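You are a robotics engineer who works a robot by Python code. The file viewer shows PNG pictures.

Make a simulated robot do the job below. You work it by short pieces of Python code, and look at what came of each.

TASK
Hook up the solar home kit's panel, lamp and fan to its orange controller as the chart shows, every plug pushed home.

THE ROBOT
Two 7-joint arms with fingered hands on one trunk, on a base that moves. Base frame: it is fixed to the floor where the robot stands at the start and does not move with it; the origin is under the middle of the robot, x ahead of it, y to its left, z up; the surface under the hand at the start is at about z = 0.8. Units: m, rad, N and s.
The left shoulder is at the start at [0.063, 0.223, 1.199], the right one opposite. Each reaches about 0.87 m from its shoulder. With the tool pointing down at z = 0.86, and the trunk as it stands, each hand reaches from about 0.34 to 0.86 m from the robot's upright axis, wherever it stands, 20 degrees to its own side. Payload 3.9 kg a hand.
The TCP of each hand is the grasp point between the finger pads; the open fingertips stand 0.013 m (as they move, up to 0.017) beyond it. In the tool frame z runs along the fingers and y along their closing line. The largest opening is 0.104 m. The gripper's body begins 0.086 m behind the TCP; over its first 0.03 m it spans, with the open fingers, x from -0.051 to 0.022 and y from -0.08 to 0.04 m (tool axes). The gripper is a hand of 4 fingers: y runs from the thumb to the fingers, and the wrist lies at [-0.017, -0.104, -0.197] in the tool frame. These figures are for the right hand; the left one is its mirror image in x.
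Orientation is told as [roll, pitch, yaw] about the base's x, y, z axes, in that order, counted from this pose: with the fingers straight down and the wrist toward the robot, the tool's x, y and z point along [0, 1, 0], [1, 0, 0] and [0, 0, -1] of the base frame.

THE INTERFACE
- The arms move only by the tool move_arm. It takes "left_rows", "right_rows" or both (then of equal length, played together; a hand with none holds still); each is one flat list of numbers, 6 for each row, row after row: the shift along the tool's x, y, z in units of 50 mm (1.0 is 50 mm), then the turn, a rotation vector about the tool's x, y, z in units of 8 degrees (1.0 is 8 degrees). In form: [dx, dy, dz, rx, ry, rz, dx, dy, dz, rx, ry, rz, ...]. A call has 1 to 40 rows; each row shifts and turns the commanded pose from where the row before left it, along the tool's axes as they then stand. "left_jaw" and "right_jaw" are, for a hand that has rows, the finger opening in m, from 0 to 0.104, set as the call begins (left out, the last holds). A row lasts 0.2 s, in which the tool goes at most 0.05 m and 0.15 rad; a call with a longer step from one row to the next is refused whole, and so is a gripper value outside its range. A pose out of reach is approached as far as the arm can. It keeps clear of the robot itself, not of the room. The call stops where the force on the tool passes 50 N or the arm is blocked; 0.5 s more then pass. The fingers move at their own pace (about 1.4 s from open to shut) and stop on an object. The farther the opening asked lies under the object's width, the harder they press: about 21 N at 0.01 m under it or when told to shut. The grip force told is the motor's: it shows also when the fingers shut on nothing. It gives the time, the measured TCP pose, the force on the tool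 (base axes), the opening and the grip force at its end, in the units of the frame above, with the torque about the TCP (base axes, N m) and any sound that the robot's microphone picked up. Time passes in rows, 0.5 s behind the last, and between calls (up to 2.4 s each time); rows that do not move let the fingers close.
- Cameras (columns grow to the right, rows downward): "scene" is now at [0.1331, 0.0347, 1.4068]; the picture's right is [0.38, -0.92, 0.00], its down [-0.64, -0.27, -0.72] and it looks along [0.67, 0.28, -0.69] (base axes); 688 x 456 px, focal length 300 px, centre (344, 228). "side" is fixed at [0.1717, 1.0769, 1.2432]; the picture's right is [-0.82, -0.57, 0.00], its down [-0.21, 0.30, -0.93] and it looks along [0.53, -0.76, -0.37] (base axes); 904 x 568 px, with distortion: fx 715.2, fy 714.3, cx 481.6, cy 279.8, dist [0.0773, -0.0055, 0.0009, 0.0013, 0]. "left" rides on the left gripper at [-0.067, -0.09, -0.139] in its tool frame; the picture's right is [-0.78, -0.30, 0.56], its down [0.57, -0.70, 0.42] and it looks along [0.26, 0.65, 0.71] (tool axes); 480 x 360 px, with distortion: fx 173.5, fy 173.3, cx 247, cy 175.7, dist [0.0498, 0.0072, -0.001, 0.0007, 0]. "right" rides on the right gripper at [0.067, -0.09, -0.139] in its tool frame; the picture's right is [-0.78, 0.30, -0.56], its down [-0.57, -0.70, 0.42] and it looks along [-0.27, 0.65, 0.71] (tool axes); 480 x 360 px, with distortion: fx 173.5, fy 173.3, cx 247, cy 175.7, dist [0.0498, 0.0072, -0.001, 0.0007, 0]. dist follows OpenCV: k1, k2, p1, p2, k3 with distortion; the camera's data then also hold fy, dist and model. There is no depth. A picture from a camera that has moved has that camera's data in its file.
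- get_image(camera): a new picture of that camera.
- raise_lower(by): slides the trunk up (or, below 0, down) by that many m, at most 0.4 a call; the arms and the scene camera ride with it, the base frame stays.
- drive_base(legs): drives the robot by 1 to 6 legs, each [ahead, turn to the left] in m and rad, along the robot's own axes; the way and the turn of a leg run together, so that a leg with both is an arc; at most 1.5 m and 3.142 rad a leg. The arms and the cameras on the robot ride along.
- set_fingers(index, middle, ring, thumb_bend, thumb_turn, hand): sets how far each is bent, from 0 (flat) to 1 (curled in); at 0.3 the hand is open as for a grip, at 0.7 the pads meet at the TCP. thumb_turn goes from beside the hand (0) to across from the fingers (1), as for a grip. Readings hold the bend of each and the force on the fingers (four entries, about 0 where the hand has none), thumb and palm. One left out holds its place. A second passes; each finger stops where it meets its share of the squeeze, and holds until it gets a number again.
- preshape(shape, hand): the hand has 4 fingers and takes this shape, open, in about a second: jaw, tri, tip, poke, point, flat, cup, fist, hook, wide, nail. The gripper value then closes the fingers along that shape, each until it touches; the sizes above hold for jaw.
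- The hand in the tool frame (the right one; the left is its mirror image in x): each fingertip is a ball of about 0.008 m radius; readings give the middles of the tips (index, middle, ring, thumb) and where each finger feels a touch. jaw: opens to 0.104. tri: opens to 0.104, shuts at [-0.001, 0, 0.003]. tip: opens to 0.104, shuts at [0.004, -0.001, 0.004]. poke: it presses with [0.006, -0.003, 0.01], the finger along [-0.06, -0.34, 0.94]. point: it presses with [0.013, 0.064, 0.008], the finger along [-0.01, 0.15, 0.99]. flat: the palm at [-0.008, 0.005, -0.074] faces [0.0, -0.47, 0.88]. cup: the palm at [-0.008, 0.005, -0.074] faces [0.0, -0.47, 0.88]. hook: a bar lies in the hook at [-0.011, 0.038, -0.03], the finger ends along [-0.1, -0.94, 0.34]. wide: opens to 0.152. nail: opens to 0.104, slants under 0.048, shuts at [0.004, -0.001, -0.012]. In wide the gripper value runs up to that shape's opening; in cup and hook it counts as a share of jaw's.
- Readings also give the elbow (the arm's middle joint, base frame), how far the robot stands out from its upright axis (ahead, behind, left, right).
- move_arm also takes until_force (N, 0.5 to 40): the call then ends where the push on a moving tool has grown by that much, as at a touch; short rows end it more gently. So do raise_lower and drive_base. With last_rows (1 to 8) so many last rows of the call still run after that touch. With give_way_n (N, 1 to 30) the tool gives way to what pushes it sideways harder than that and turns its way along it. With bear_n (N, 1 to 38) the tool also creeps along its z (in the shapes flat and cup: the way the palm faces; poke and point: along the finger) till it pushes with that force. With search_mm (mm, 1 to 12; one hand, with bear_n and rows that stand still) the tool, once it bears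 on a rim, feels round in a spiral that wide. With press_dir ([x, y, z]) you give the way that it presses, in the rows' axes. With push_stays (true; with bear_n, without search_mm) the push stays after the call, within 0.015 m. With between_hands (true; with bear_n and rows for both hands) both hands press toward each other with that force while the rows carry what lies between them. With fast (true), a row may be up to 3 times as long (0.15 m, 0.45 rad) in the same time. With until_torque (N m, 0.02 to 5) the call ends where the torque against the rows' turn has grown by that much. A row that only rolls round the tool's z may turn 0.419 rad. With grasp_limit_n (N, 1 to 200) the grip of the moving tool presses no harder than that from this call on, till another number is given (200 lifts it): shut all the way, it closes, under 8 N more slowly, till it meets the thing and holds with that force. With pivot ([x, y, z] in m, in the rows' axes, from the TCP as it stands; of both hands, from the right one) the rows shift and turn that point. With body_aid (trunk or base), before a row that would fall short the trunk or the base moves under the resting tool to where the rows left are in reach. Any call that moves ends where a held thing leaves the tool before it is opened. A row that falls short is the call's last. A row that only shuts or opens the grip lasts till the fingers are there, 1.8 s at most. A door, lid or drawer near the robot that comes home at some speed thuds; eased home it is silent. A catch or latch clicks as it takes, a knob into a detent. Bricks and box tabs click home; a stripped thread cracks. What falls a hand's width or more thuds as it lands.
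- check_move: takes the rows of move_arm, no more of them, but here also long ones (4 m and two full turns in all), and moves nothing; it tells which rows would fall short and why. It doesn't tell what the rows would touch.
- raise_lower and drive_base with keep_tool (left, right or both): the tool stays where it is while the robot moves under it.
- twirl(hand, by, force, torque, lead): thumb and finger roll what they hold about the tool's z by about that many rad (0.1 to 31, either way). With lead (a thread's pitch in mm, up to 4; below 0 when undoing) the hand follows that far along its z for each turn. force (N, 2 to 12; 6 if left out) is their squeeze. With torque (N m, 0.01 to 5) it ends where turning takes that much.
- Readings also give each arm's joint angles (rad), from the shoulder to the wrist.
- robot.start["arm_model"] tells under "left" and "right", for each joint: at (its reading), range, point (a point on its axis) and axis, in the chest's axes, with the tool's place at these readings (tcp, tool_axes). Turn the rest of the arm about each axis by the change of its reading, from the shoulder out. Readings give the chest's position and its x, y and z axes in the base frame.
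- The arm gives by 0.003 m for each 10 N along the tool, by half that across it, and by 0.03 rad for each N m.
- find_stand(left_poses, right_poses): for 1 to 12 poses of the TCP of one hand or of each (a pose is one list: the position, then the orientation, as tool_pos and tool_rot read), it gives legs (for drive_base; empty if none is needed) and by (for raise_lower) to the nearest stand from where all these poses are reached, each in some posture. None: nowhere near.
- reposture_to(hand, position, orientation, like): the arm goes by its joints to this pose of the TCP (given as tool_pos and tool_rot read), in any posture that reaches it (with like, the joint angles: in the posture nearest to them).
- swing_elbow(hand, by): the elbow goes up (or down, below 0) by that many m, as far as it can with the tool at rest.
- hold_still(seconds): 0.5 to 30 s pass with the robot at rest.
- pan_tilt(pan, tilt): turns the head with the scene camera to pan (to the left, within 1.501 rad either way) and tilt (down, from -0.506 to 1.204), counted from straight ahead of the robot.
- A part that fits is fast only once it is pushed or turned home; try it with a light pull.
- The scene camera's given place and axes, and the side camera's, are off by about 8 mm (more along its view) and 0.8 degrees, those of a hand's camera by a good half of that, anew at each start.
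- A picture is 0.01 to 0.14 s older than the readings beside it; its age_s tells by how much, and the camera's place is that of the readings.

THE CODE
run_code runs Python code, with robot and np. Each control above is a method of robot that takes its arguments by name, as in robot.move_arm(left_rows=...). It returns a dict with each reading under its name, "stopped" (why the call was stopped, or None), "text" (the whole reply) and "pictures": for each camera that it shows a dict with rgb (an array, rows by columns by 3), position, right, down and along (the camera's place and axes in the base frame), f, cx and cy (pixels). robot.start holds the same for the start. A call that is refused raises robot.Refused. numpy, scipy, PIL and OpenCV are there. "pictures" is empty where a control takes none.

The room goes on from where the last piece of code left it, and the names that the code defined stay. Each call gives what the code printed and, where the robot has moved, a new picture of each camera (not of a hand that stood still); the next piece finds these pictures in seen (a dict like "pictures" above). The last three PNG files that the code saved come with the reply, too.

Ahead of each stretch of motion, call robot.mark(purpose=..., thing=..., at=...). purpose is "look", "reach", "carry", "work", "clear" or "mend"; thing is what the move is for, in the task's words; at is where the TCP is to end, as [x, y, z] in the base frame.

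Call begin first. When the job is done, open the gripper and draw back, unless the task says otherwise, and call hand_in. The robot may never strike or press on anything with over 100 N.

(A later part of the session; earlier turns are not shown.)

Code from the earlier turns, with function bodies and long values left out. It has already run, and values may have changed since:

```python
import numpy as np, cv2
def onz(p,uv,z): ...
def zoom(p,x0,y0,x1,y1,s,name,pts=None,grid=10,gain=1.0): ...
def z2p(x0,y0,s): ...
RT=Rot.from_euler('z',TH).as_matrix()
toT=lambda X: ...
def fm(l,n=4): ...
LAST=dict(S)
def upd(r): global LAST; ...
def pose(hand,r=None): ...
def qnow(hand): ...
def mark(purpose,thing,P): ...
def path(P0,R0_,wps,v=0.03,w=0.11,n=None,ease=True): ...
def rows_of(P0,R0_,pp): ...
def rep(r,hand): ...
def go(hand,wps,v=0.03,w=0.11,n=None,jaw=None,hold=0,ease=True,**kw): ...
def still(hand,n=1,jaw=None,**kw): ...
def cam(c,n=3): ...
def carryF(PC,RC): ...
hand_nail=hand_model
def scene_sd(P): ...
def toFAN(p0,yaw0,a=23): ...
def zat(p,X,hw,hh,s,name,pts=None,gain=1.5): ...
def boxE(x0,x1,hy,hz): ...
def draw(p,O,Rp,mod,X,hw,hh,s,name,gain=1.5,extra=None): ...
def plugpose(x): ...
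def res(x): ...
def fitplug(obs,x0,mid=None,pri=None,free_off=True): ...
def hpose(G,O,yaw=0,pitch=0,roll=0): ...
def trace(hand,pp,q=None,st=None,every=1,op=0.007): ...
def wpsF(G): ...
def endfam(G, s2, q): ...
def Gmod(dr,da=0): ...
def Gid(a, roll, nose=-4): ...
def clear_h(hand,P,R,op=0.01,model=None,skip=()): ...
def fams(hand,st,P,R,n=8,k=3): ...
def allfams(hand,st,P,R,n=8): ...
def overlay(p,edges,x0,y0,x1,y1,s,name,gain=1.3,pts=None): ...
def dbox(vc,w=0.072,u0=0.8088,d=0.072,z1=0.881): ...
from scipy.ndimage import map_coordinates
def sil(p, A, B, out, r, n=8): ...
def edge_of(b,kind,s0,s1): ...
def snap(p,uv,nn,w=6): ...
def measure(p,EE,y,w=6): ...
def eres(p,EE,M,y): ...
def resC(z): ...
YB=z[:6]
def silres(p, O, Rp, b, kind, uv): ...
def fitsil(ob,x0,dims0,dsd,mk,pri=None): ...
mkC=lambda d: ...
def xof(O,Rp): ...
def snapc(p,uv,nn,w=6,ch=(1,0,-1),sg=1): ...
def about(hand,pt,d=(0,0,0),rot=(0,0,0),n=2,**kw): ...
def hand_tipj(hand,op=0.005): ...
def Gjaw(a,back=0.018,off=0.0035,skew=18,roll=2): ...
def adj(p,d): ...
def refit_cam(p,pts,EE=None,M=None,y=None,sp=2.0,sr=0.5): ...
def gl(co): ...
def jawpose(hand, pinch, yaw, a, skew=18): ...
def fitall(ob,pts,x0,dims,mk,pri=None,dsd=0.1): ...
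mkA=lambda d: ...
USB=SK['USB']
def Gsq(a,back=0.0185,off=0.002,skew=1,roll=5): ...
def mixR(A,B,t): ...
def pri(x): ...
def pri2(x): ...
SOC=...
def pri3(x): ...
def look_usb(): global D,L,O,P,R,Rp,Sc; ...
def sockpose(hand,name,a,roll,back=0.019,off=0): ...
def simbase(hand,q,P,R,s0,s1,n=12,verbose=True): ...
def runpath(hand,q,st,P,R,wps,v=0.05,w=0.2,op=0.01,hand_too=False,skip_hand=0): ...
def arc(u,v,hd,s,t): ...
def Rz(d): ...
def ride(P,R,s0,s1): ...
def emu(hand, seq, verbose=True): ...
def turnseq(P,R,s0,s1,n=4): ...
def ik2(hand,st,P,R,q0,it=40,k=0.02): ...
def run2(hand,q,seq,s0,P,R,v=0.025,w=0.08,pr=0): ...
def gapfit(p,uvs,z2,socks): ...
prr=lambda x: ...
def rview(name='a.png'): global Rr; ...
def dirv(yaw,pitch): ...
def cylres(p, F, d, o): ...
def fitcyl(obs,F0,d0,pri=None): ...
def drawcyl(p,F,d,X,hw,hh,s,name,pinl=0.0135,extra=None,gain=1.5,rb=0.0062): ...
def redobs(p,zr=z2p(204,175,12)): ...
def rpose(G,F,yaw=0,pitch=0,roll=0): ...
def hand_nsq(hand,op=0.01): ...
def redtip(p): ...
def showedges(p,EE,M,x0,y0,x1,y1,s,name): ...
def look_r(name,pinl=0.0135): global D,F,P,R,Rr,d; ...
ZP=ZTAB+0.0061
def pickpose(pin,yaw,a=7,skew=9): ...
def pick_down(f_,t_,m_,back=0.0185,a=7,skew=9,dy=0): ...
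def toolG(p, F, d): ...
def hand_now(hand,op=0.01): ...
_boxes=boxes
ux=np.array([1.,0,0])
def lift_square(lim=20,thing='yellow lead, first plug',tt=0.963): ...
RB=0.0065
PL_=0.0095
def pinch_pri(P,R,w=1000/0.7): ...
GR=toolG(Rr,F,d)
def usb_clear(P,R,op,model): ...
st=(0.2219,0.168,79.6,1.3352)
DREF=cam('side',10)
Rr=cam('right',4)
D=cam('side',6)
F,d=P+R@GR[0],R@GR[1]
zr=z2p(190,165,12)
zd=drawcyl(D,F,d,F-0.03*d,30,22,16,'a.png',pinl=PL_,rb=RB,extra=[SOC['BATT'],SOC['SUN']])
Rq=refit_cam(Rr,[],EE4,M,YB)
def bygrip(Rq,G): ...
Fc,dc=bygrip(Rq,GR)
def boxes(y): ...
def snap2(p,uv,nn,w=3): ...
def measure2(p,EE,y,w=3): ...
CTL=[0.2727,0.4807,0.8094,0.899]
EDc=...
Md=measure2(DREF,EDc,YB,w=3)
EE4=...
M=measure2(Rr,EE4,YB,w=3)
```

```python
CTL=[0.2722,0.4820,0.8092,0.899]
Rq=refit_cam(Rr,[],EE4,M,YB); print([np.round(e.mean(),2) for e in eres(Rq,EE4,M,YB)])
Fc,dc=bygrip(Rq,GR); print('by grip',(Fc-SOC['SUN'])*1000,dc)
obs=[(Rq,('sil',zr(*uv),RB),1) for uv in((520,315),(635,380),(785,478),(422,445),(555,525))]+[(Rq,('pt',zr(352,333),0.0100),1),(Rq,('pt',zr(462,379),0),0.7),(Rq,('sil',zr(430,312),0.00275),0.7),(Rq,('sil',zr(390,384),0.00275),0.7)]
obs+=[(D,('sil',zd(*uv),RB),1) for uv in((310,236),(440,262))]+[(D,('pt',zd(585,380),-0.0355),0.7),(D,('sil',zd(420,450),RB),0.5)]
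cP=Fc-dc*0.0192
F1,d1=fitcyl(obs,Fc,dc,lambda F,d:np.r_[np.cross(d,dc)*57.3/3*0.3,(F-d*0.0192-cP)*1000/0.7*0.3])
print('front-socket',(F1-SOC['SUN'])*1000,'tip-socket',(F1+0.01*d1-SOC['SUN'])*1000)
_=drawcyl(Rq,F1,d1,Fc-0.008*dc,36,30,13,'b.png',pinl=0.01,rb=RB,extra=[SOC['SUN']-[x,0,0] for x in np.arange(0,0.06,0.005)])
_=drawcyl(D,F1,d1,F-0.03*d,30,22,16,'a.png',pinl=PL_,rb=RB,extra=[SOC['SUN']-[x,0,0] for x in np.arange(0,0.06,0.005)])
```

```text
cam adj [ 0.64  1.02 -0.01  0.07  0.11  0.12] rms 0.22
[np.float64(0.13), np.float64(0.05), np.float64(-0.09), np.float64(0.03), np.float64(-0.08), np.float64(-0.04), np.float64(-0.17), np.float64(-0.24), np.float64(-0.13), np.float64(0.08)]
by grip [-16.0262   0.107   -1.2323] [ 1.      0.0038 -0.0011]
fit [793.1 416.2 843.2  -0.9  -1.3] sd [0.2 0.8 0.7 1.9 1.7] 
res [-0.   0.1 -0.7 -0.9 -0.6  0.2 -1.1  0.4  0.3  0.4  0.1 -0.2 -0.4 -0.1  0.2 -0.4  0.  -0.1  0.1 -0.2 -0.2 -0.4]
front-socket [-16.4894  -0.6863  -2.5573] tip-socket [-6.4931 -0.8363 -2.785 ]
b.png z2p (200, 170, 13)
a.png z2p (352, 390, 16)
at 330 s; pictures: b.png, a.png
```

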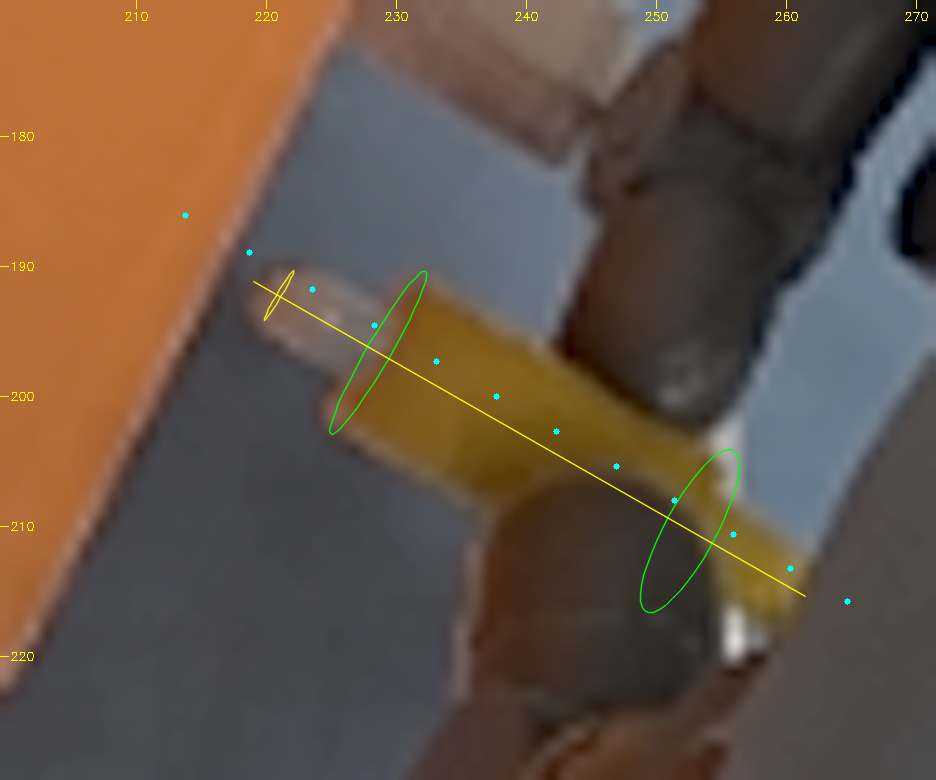

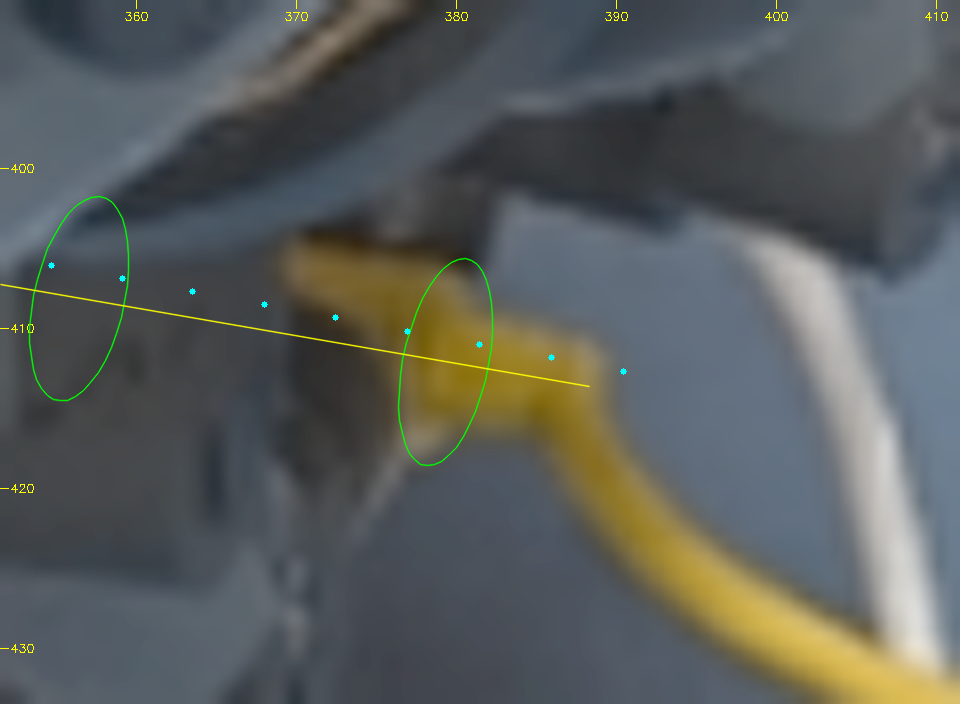

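```python
P,R=pose('right'); GR=(R.T@((F1+Fc)/2-P),R.T@(d1+dc)/np.linalg.norm(d1+dc)); o=np.array([0,-0.0001,0.0020])
mark('work','yellow lead, first plug, SUN socket',P+[0.016,0,0]+o)
pp=[(P+o+[0.0008,0,0],R)]+[(P+o+[0.0008+0.002*i,0,0],R) for i in range(1,9)]
r=upd(robot.move_arm(right_rows=rows_of(P,R,pp),until_force=5)); rep(r,'right')
def look_y(name):
    global Rr,D,P,R,F,d,zr,zd
    Rr=cam('right'); D=cam('side',4); P,R=pose('right'); F,d=P+R@GR[0],R@GR[1]; print('front-socket',(F-SOC[name])*1000,LAST['right_fingertips'][0],LAST['right_fingertips'][3])
    zoom(Rr,195,170,275,235,12,'a.png',gain=1.7); zr=z2p(195,170,12); zd=drawcyl(D,SOC[name],ux,SOC[name]-[0.03,0,0],30,22,16,'b.png',pinl=0.01,rb=RB,gain=1.7)
look_y('SUN')
```

```text
t 332.1 stopped stopped in row 8 (right hand): the force on the tool changed by as much as was asked; the commanded pose now lies on the row's line, as far along as the tool got right P [0.7778 0.4107 0.8371] F [-0.7 -0.8 -0.5] M [ 0.    0.   -0.03] open 0.006 grip 17.2 q [0.728, 1.077, -1.435, 0.922, -1.693, 1.712, -0.143] elbow [0.704 0.322 1.235] ff [17.5, 0.0, 0.0, 0.0, 17.5, 0.0]
   ['right_touch: [[0.0078, 0.0038, -0.0087], -, -, [0.0058, -0.0077, -0.0113]]', "right joints allow a turn about the tool's z of: [2.967, -2.967]"]
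front-socket [-6.9224 -0.1983  1.2052] [0.0082, 0.0083, -0.0105] [0.007, -0.0134, -0.0138]
b.png z2p (338, 386, 16)
at 332 s; pictures: scene, right, side, a.png, b.png
```

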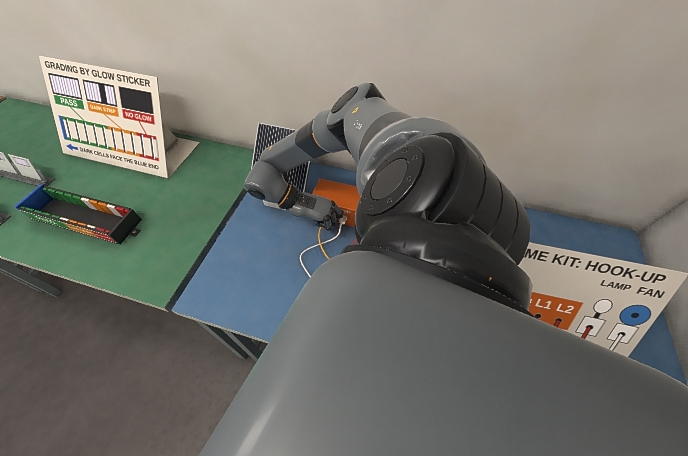

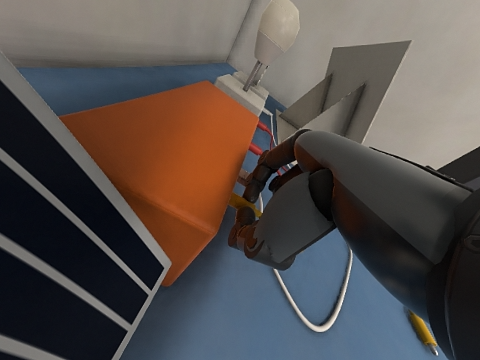

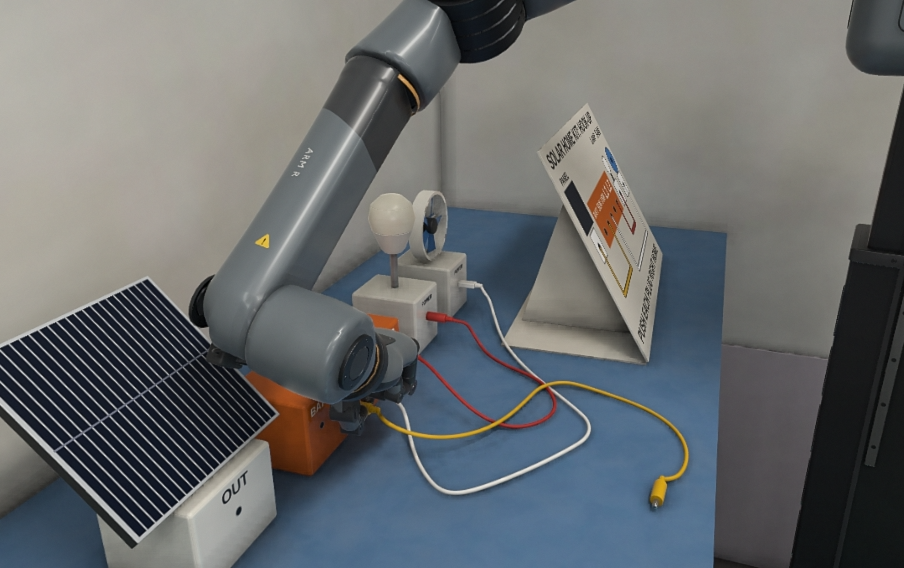

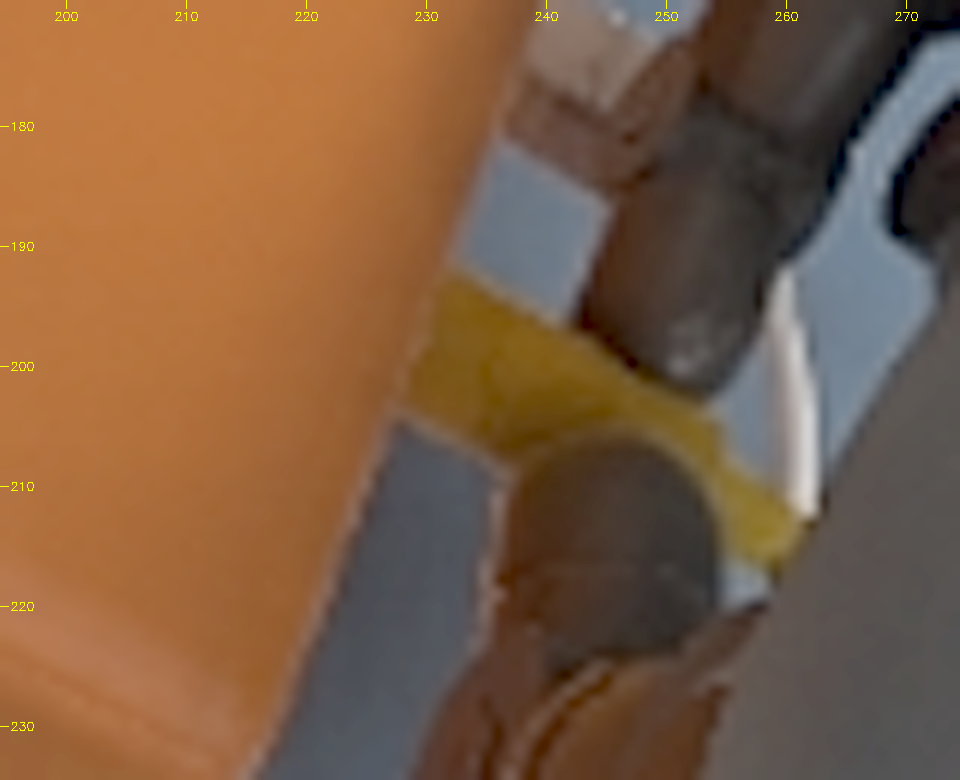

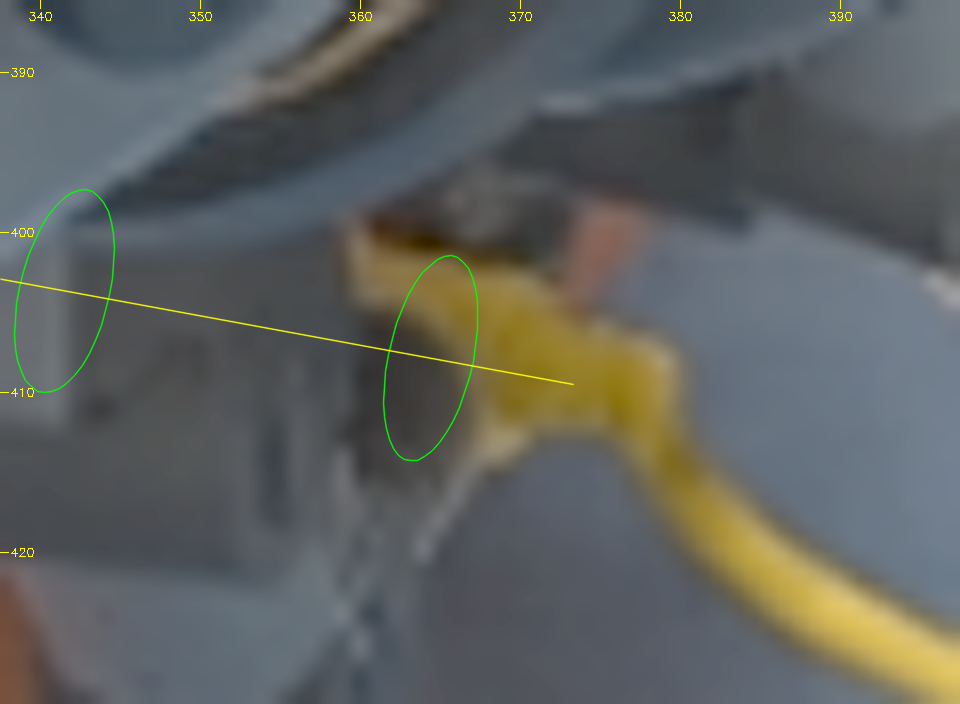

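```python
EE5=[('ctl','-*+',0.28,0.40),('ctl','-*+',0.43,0.475),('ctl','-+*',0.808,0.87),('ctl','*+-',0.813,0.817),('ctl','*-+',0.815,0.89),('ctl','+*+',0.28,0.36),('usb','*+-',0.79,0.799),('lamp','-*+',0.155,0.218),('lamp','*-+',0.815,0.83)]
Rr=cam('right',5)
M=measure2(Rr,EE5,YB,w=3); Rq=refit_cam(Rr,[],EE5,M,YB); print([np.round(e.mean(),2) for e in eres(Rq,EE5,M,YB)])
Fc,dc=bygrip(Rq,GR); print('by grip',(Fc-SOC['SUN'])*1000,dc)
_=drawcyl(Rq,Fc,dc,Fc-0.014*dc,30,24,16,'a.png',pinl=0.01,rb=RB,extra=[SOC['SUN']-[x,0,0] for x in np.arange(0,0.06,0.005)],gain=1.8)
showedges(Rr,EE5,M,90,55,290,290,4,'b.png')
```

```text
cam adj [-0.11  1.01 -0.75 -0.02 -0.12  0.16] rms 0.27
[np.float64(0.05), np.float64(0.05), np.float64(-0.13), np.float64(0.1), np.float64(-0.04), np.float64(-0.17), np.float64(-0.24), np.float64(-0.14), np.float64(0.07)]
by grip [-6.2461  0.4761  0.4789] [ 0.9999 -0.0039 -0.0103]
a.png z2p (211, 180, 16)
at 332 s; pictures: a.png, b.png
```

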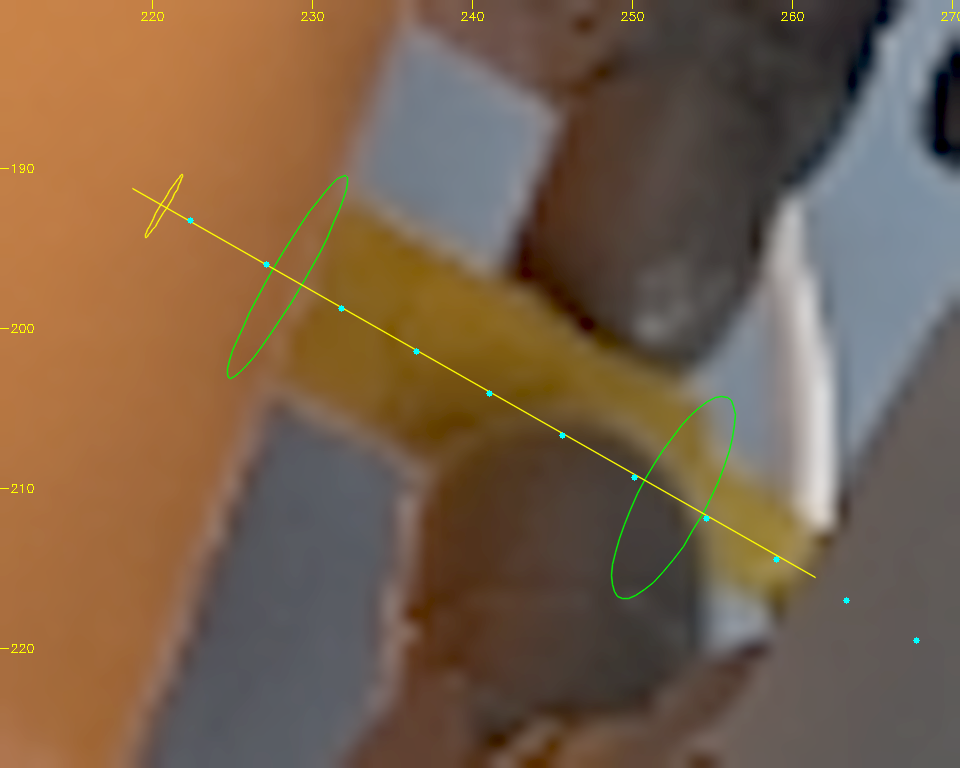

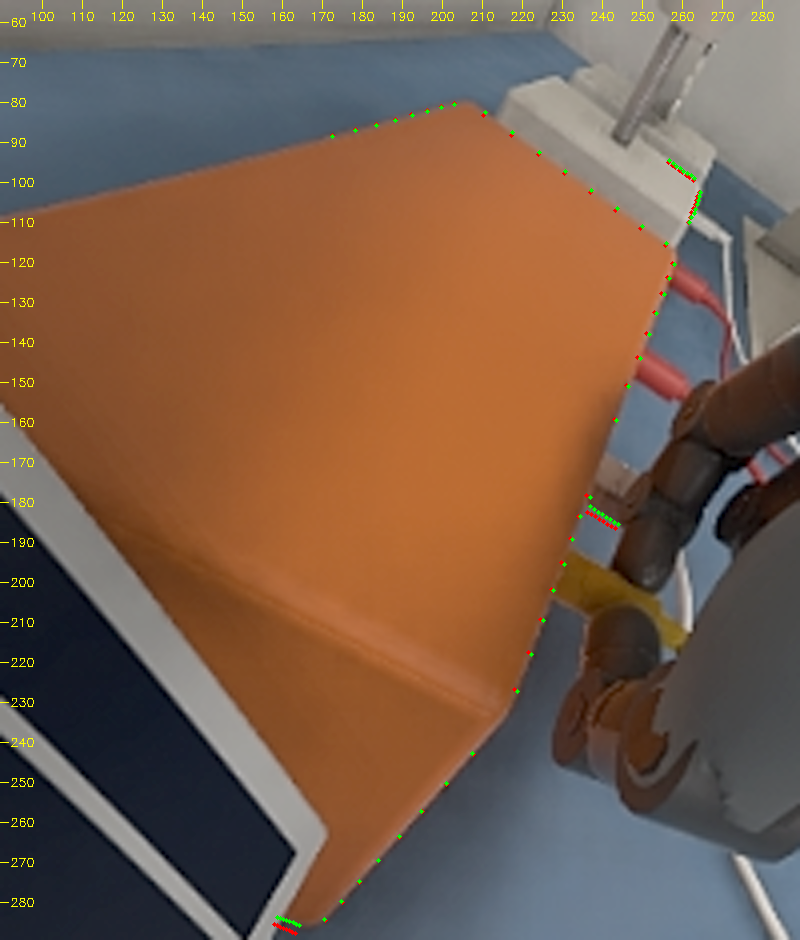

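```python
P,R=pose('right')
pp=[(P+np.array([0,-0.0002,-0.0004])*min(i,2)/2,R) for i in range(1,8)]
r=upd(robot.move_arm(right_rows=rows_of(P,R,pp),bear_n=15.5,press_dir=[float(x) for x in R.T@[1,0,0]])); rep(r,'right')
look_y('SUN')
```

```text
t 333.7 stopped None right P [0.7855 0.4105 0.8358] F [-11.4  -1.1   1.1] M [ 0.03 -0.06 -0.04] open 0.0061 grip 18.8 q [0.73, 1.068, -1.436, 0.88, -1.695, 1.707, -0.18] elbow [0.701 0.325 1.234] ff [20.1, 0.0, 0.0, 0.0, 17.9, 0.0]
   ['left_mean force: [0.04, -0.11, -0.38]', 'right_mean force: [-8.86, -5.48, 0.72]', 'right_touch: [[0.0089, 0.0029, -0.009], -, -, [0.0057, -0.0075, -0.0099]]', "right joints allow a turn about the tool's z of: [3.142, -2.967]", 'heard: snap']
front-socket [ 0.9141 -0.3771 -0.2029] [0.0082, 0.0083, -0.0105] [0.0065, -0.0133, -0.013]
b.png z2p (338, 386, 16)
at 334 s; pictures: scene, right, side, a.png, b.png
```

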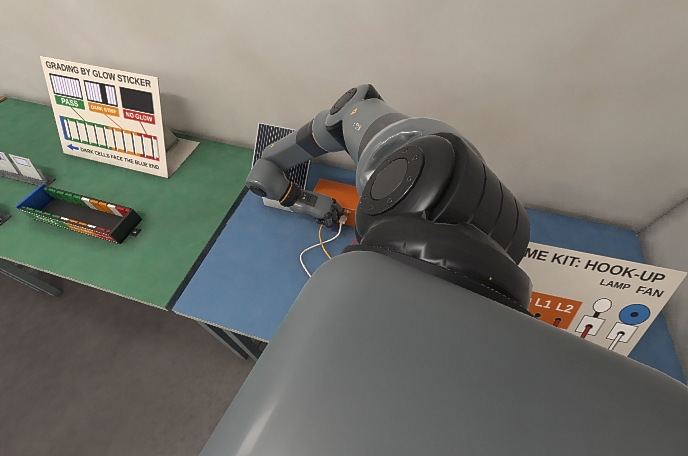

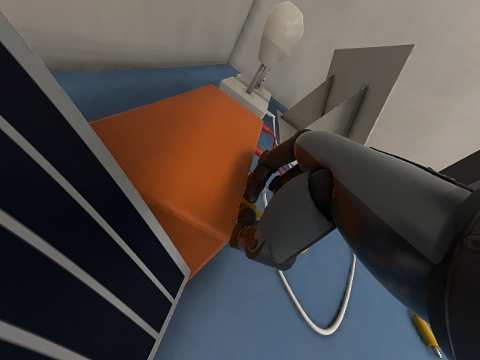

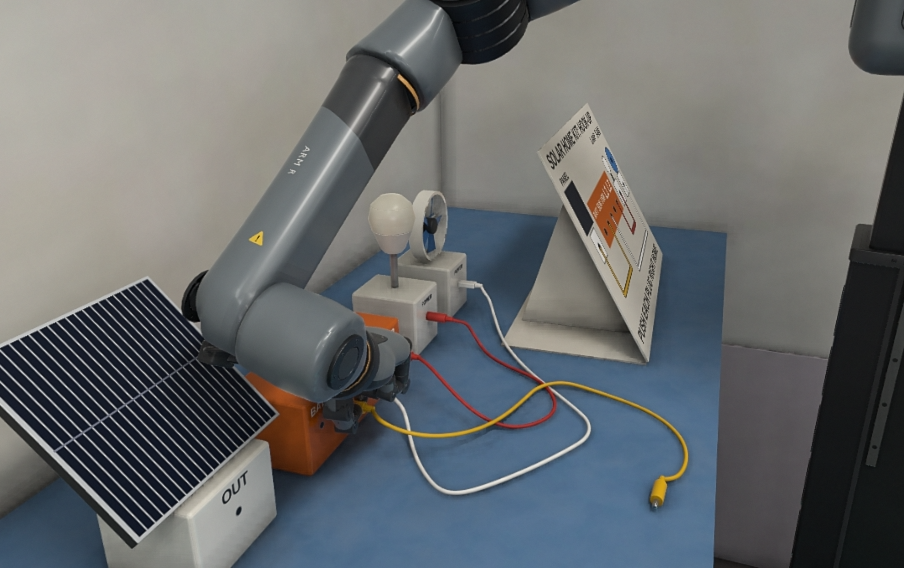

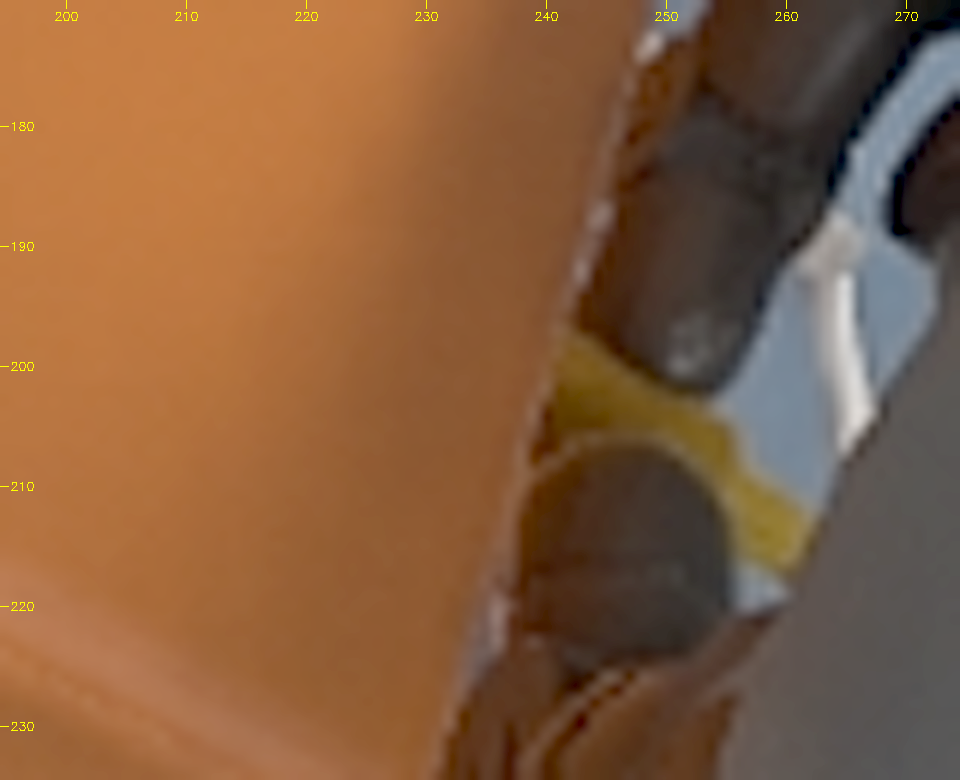

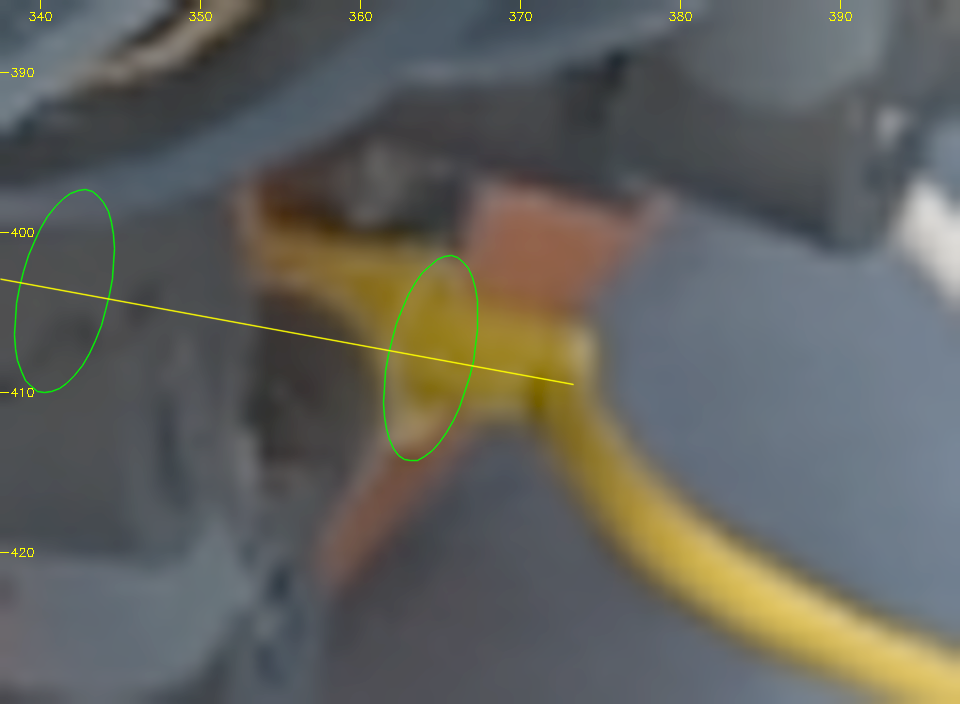

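```python
P,R=pose('right')
r=still('right',2,bear_n=14,press_dir=[float(x) for x in R.T@[1,0,0]])
D1=cam('side',4)
r=still('right',4,bear_n=1.5,press_dir=[float(x) for x in R.T@[-1,0,0]])
D=cam('side',4)
drawcyl(D1,SOC['SUN'],ux,SOC['SUN']-[0.03,0,0],14,10,32,'a.png',gain=1.7,rb=RB); drawcyl(D,SOC['SUN'],ux,SOC['SUN']-[0.03,0,0],14,10,32,'b.png',gain=1.7,rb=RB);
zd=zat(D,(0.495,0.40,0.807),32,30,14,'c.png')
```

```text
t 334.3 stopped None right P [0.7858 0.4107 0.8357] F [-12.9  -2.7   1.7] M [-0.01 -0.14 -0.08] open 0.0061 grip 19.3 q [0.73, 1.065, -1.436, 0.873, -1.695, 1.707, -0.183] elbow [0.7   0.324 1.229] ff [20.8, 0.0, 0.0, 0.1, 17.8, 0.0]
   ['left_mean force: [0.08, -0.13, -0.11]', 'right_mean force: [-11.34, -5.35, 1.0]', 'right_touch: [[0.0085, 0.003, -0.0091], -, -, [0.0048, -0.0076, -0.0109]]', "right joints allow a turn about the tool's z of: [3.142, -2.967]"]
t 335.3 stopped None right P [0.7836 0.4101 0.8356] F [ 5.3  0.6 -0.3] M [0.01 0.06 0.  ] open 0.0061 grip 17.7 q [0.73, 1.073, -1.436, 0.904, -1.696, 1.71, -0.157] elbow [0.704 0.322 1.234] ff [17.6, 0.0, 0.0, 0.0, 18.1, 0.0]
   ['left_mean force: [0.22, -0.01, -0.16]', 'right_mean force: [-0.8, -1.11, 0.79]', 'right_touch: [[0.0083, 0.0033, -0.0095], -, -, [0.0061, -0.0088, -0.0099]]', "right joints allow a turn about the tool's z of: [2.967, -3.142]"]
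a.png z2p (354, 398, 32)
b.png z2p (354, 398, 32)
c.png z2p (620, 457, 14)
at 335 s; pictures: scene, side, a.png, b.png, c.png
```

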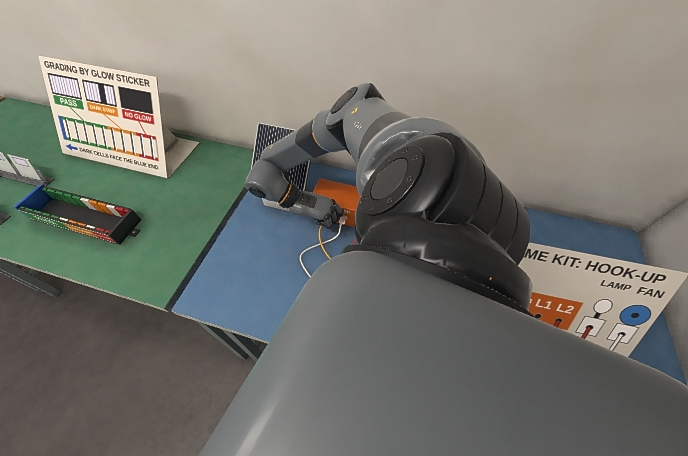

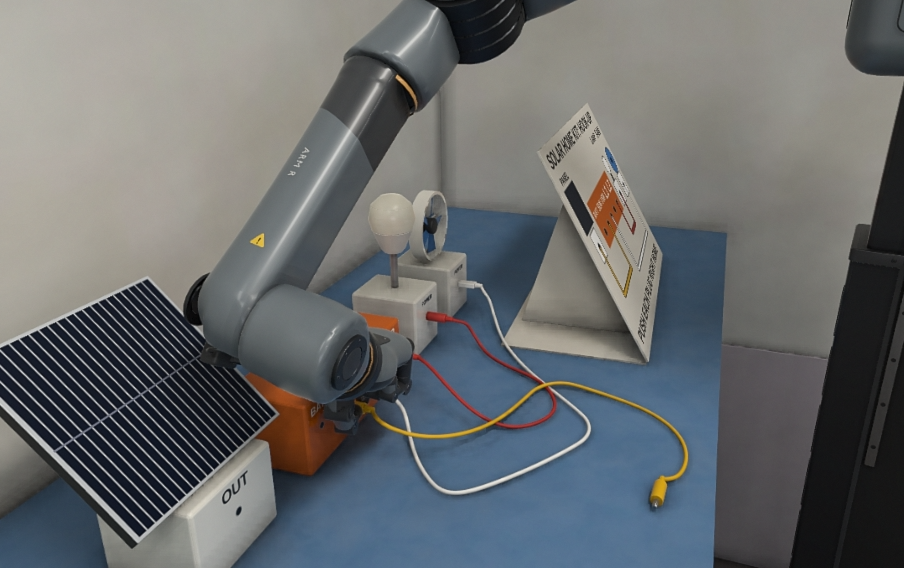

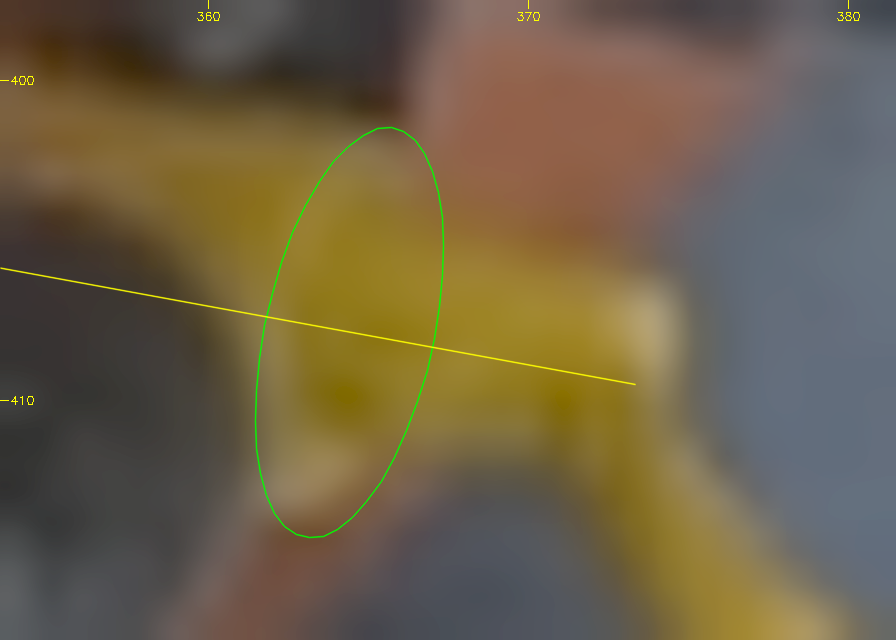

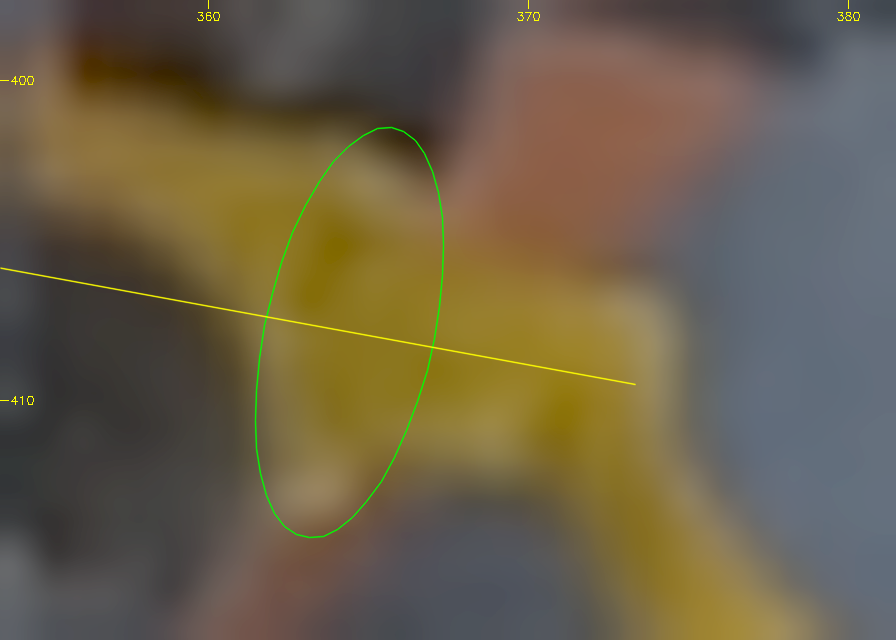

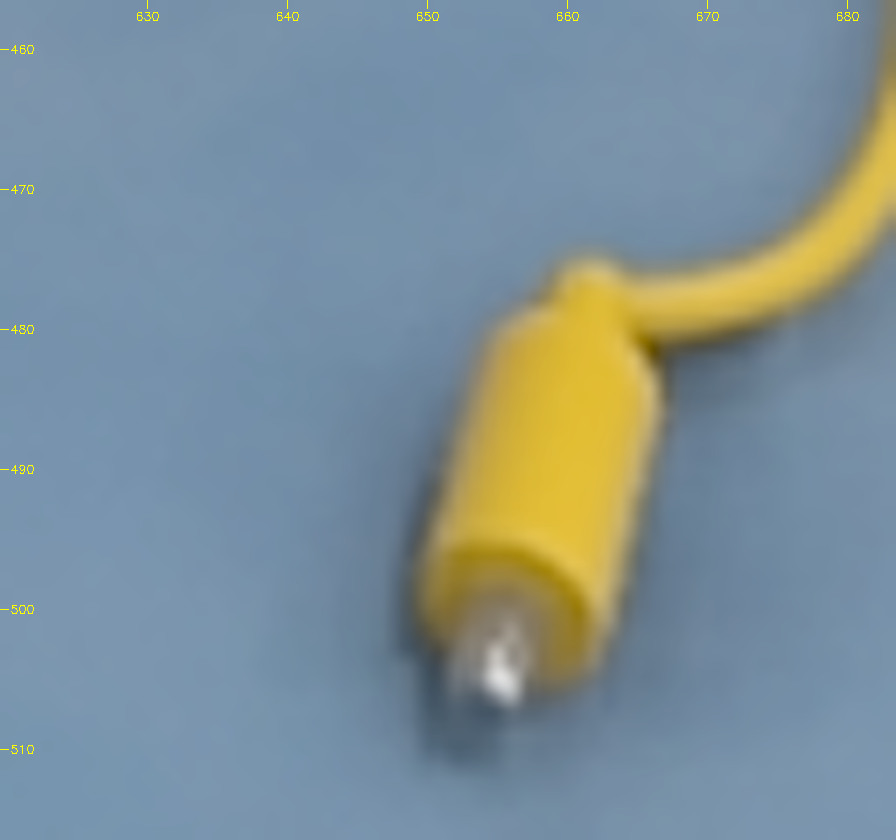

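```python
f_=toT(onz(D,zd(512,612),ZP)); t_=toT(onz(D,zd(495,665),ZP)); m_=toT(onz(D,zd(580,372),ZP)); print(f_,t_,m_); yb=np.degrees(np.arctan2(*(f_-m_)[[1,0]])); print(yb)
pinY=f_-0.0195*dirv(yb,0); Pk,Rk=pickpose(pinY,yb); print(Pk)
P,R=pose('right'); up=-R[:,2]
pp0=[(P+[0.0008,0,0],R)]*3+[(P+[0.0005,0,0]+0.004*up,R),(P+[-0.002,0,0]+0.013*up,R)]
Wr=[(P+[-0.018,0,0.006]+0.03*up,R),(np.array([0.66,0.425,0.895]),mixR(R,Rk,0.42)),(Pk+[0.03,0.005,0.07],mixR(R,Rk,0.9)),(Pk+[0,0,0.03],Rk)]
pp=pp0+path(*pp0[-1],Wr,0.03,0.12)
print(len(pp),[fm(clear_h('right',*w,0.021,hand_nail),1) for w in pp]); print([usb_clear(*w,0.021,hand_nail)[0] for w in pp[:9]])
t=robot.check_move(right_rows=rows_of(P,R,pp+[(Pk,Rk)]))['text'].split('\n')[0]; print(t)
print(run2('right',qnow('right'),[(st,)+w for w in Wr+[(Pk,Rk)]],st,P,R,pr=1)[1:])
```

```text
[0.4899 0.4174 0.8071] [0.4905 0.4231 0.8071] [0.4879 0.3908 0.8071]
85.5317043009021
[0.4894 0.3945 0.7956]
20 ['index/ctl 7', 'index/ctl 7', 'index/ctl 7', 'index/ctl 8', 'index/ctl 12', 'index/ctl 20', 'index/ctl 35', 'index/ctl 53', 'index/ctl 71', 'thumb/table 86', 'thumb/table 91', 'thumb/table 93', 'thumb/table 90', 'thumb/table 86', 'thumb/table 81', 'thumb/table 76', 'thumb/table 68', 'index/table 55', 'index/table 40', 'index/table 29']
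[(-0.9, 'index'), (-0.9, 'index'), (-0.9, 'index'), (3.1, 'index'), (12.0, 'index'), (22.0, 'index'), (34.5, 'index'), (42.2, 'index'), (51.4, 'index')]
every row is in reach
0 [ 0.77  1.16 -1.43  1.07 -1.67  1.77 -0.07] (0.0826, 'hous/panel') [0.71 0.32 1.26] min so far (0.0652, 'hous/panel', 0) 0.24 0.08
1 [ 0.87  1.26 -1.51  1.7  -1.9   1.71  0.  ] (0.1857, 'elbow/chart') [0.72 0.31 1.29] min so far (0.0652, 'hous/panel', 0) 0.24 0.1
2 [ 0.87  1.03 -1.67  2.06 -2.32  1.72  0.09] (0.1726, 'elbow/chart') [0.69 0.35 1.25] min so far (0.0652, 'hous/panel', 0) 0.24 0.1
3 [ 0.83  0.89 -1.74  1.99 -2.46  1.68  0.09] (0.1599, 'elbow/chart') [0.67 0.36 1.21] min so far (0.0652, 'hous/panel', 0) 0.24 0.1
4 [ 0.79  0.83 -1.75  1.89 -2.49  1.64  0.08] (0.15, 'elbow/chart') [0.66 0.36 1.2 ] min so far (0.0652, 'hous/panel', 0) 0.24 0.1
(0.2395276163989164, (0.0652, 'hous/panel', 0), np.float64(0.09970714930172164))
at 335 s; pictures: scene, side
```

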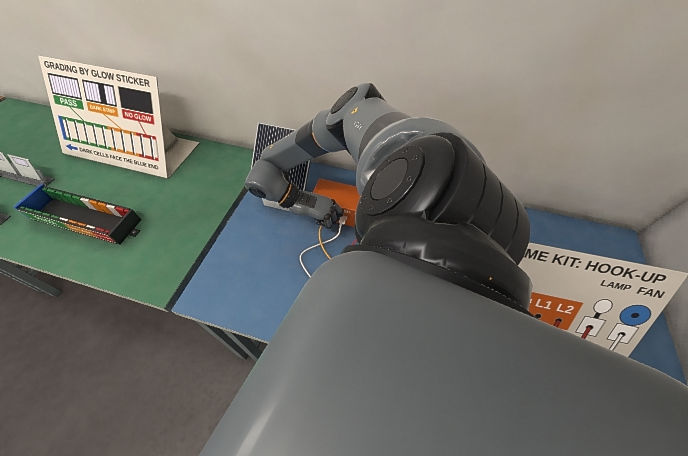

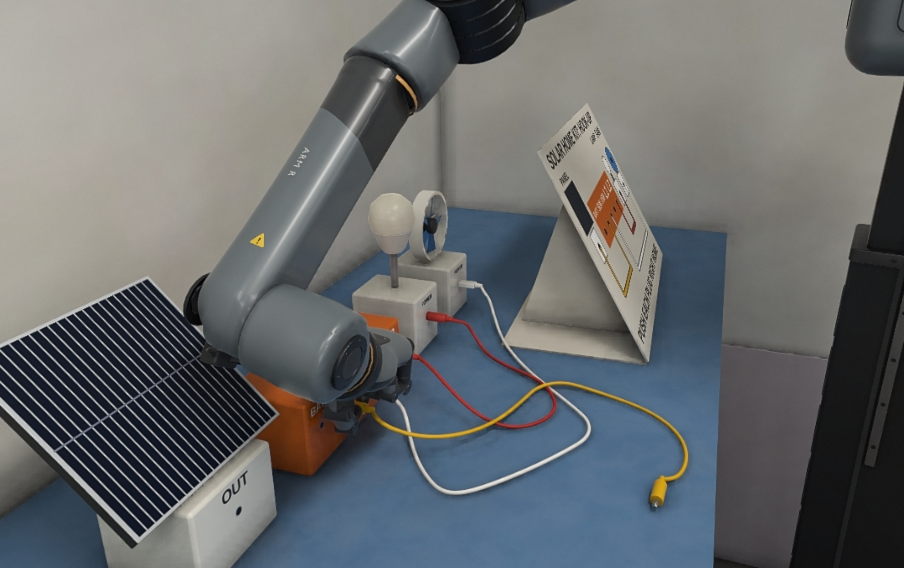

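```python
mark('clear','yellow lead, first plug',pp0[-1][0])
r=upd(robot.move_arm(right_rows=rows_of(P,R,pp0),right_jaw=0.021)); rep(r,'right')
if r['stopped'] is None and r['right_opening']>0.018:
    mark('reach','yellow lead, other plug',Wr[-1][0])
    r=go('right',Wr,v=0.03,w=0.12,hold=1)
Rr=cam('right'); D=cam('side',4)
zoom(Rr,200,190,290,260,11,'a.png',gain=1.5); zr=z2p(200,190,11)
_=drawcyl(D,SOC['SUN'],ux,SOC['SUN']-[0.015,0,0],32,24,15,'b.png',gain=1.5,rb=RB,pinl=0.01)
```

```text
t 337.6 stopped None right P [0.7774 0.414  0.848 ] F [-0.8 -0.7  0.1] M [-0.02  0.03  0.01] open 0.0222 grip 0.1 q [0.744, 1.103, -1.431, 0.956, -1.689, 1.733, -0.136] elbow [0.707 0.318 1.244] ff [0.0, 0.0, 0.1, 0.0, 0.1, 0.0]
   ["right joints allow a turn about the tool's z of: [2.967, -2.793]"]
t 341.0 stopped None right P [0.4888 0.3962 0.8259] F [ 0.8 -1.3  0.6] M [ 0.01 -0.02 -0.02] open 0.0222 grip 0.0 q [0.799, 0.895, -1.696, 1.995, -2.475, 1.698, 0.066] elbow [0.672 0.357 1.211] ff [0.1, 0.0, 0.1, 0.1, 0.0, 0.0]
   ["right joints allow a turn about the tool's z of: [6.283, -1.222]"]
b.png z2p (322, 382, 15)
at 341 s; pictures: scene, right, side, a.png, b.png
```

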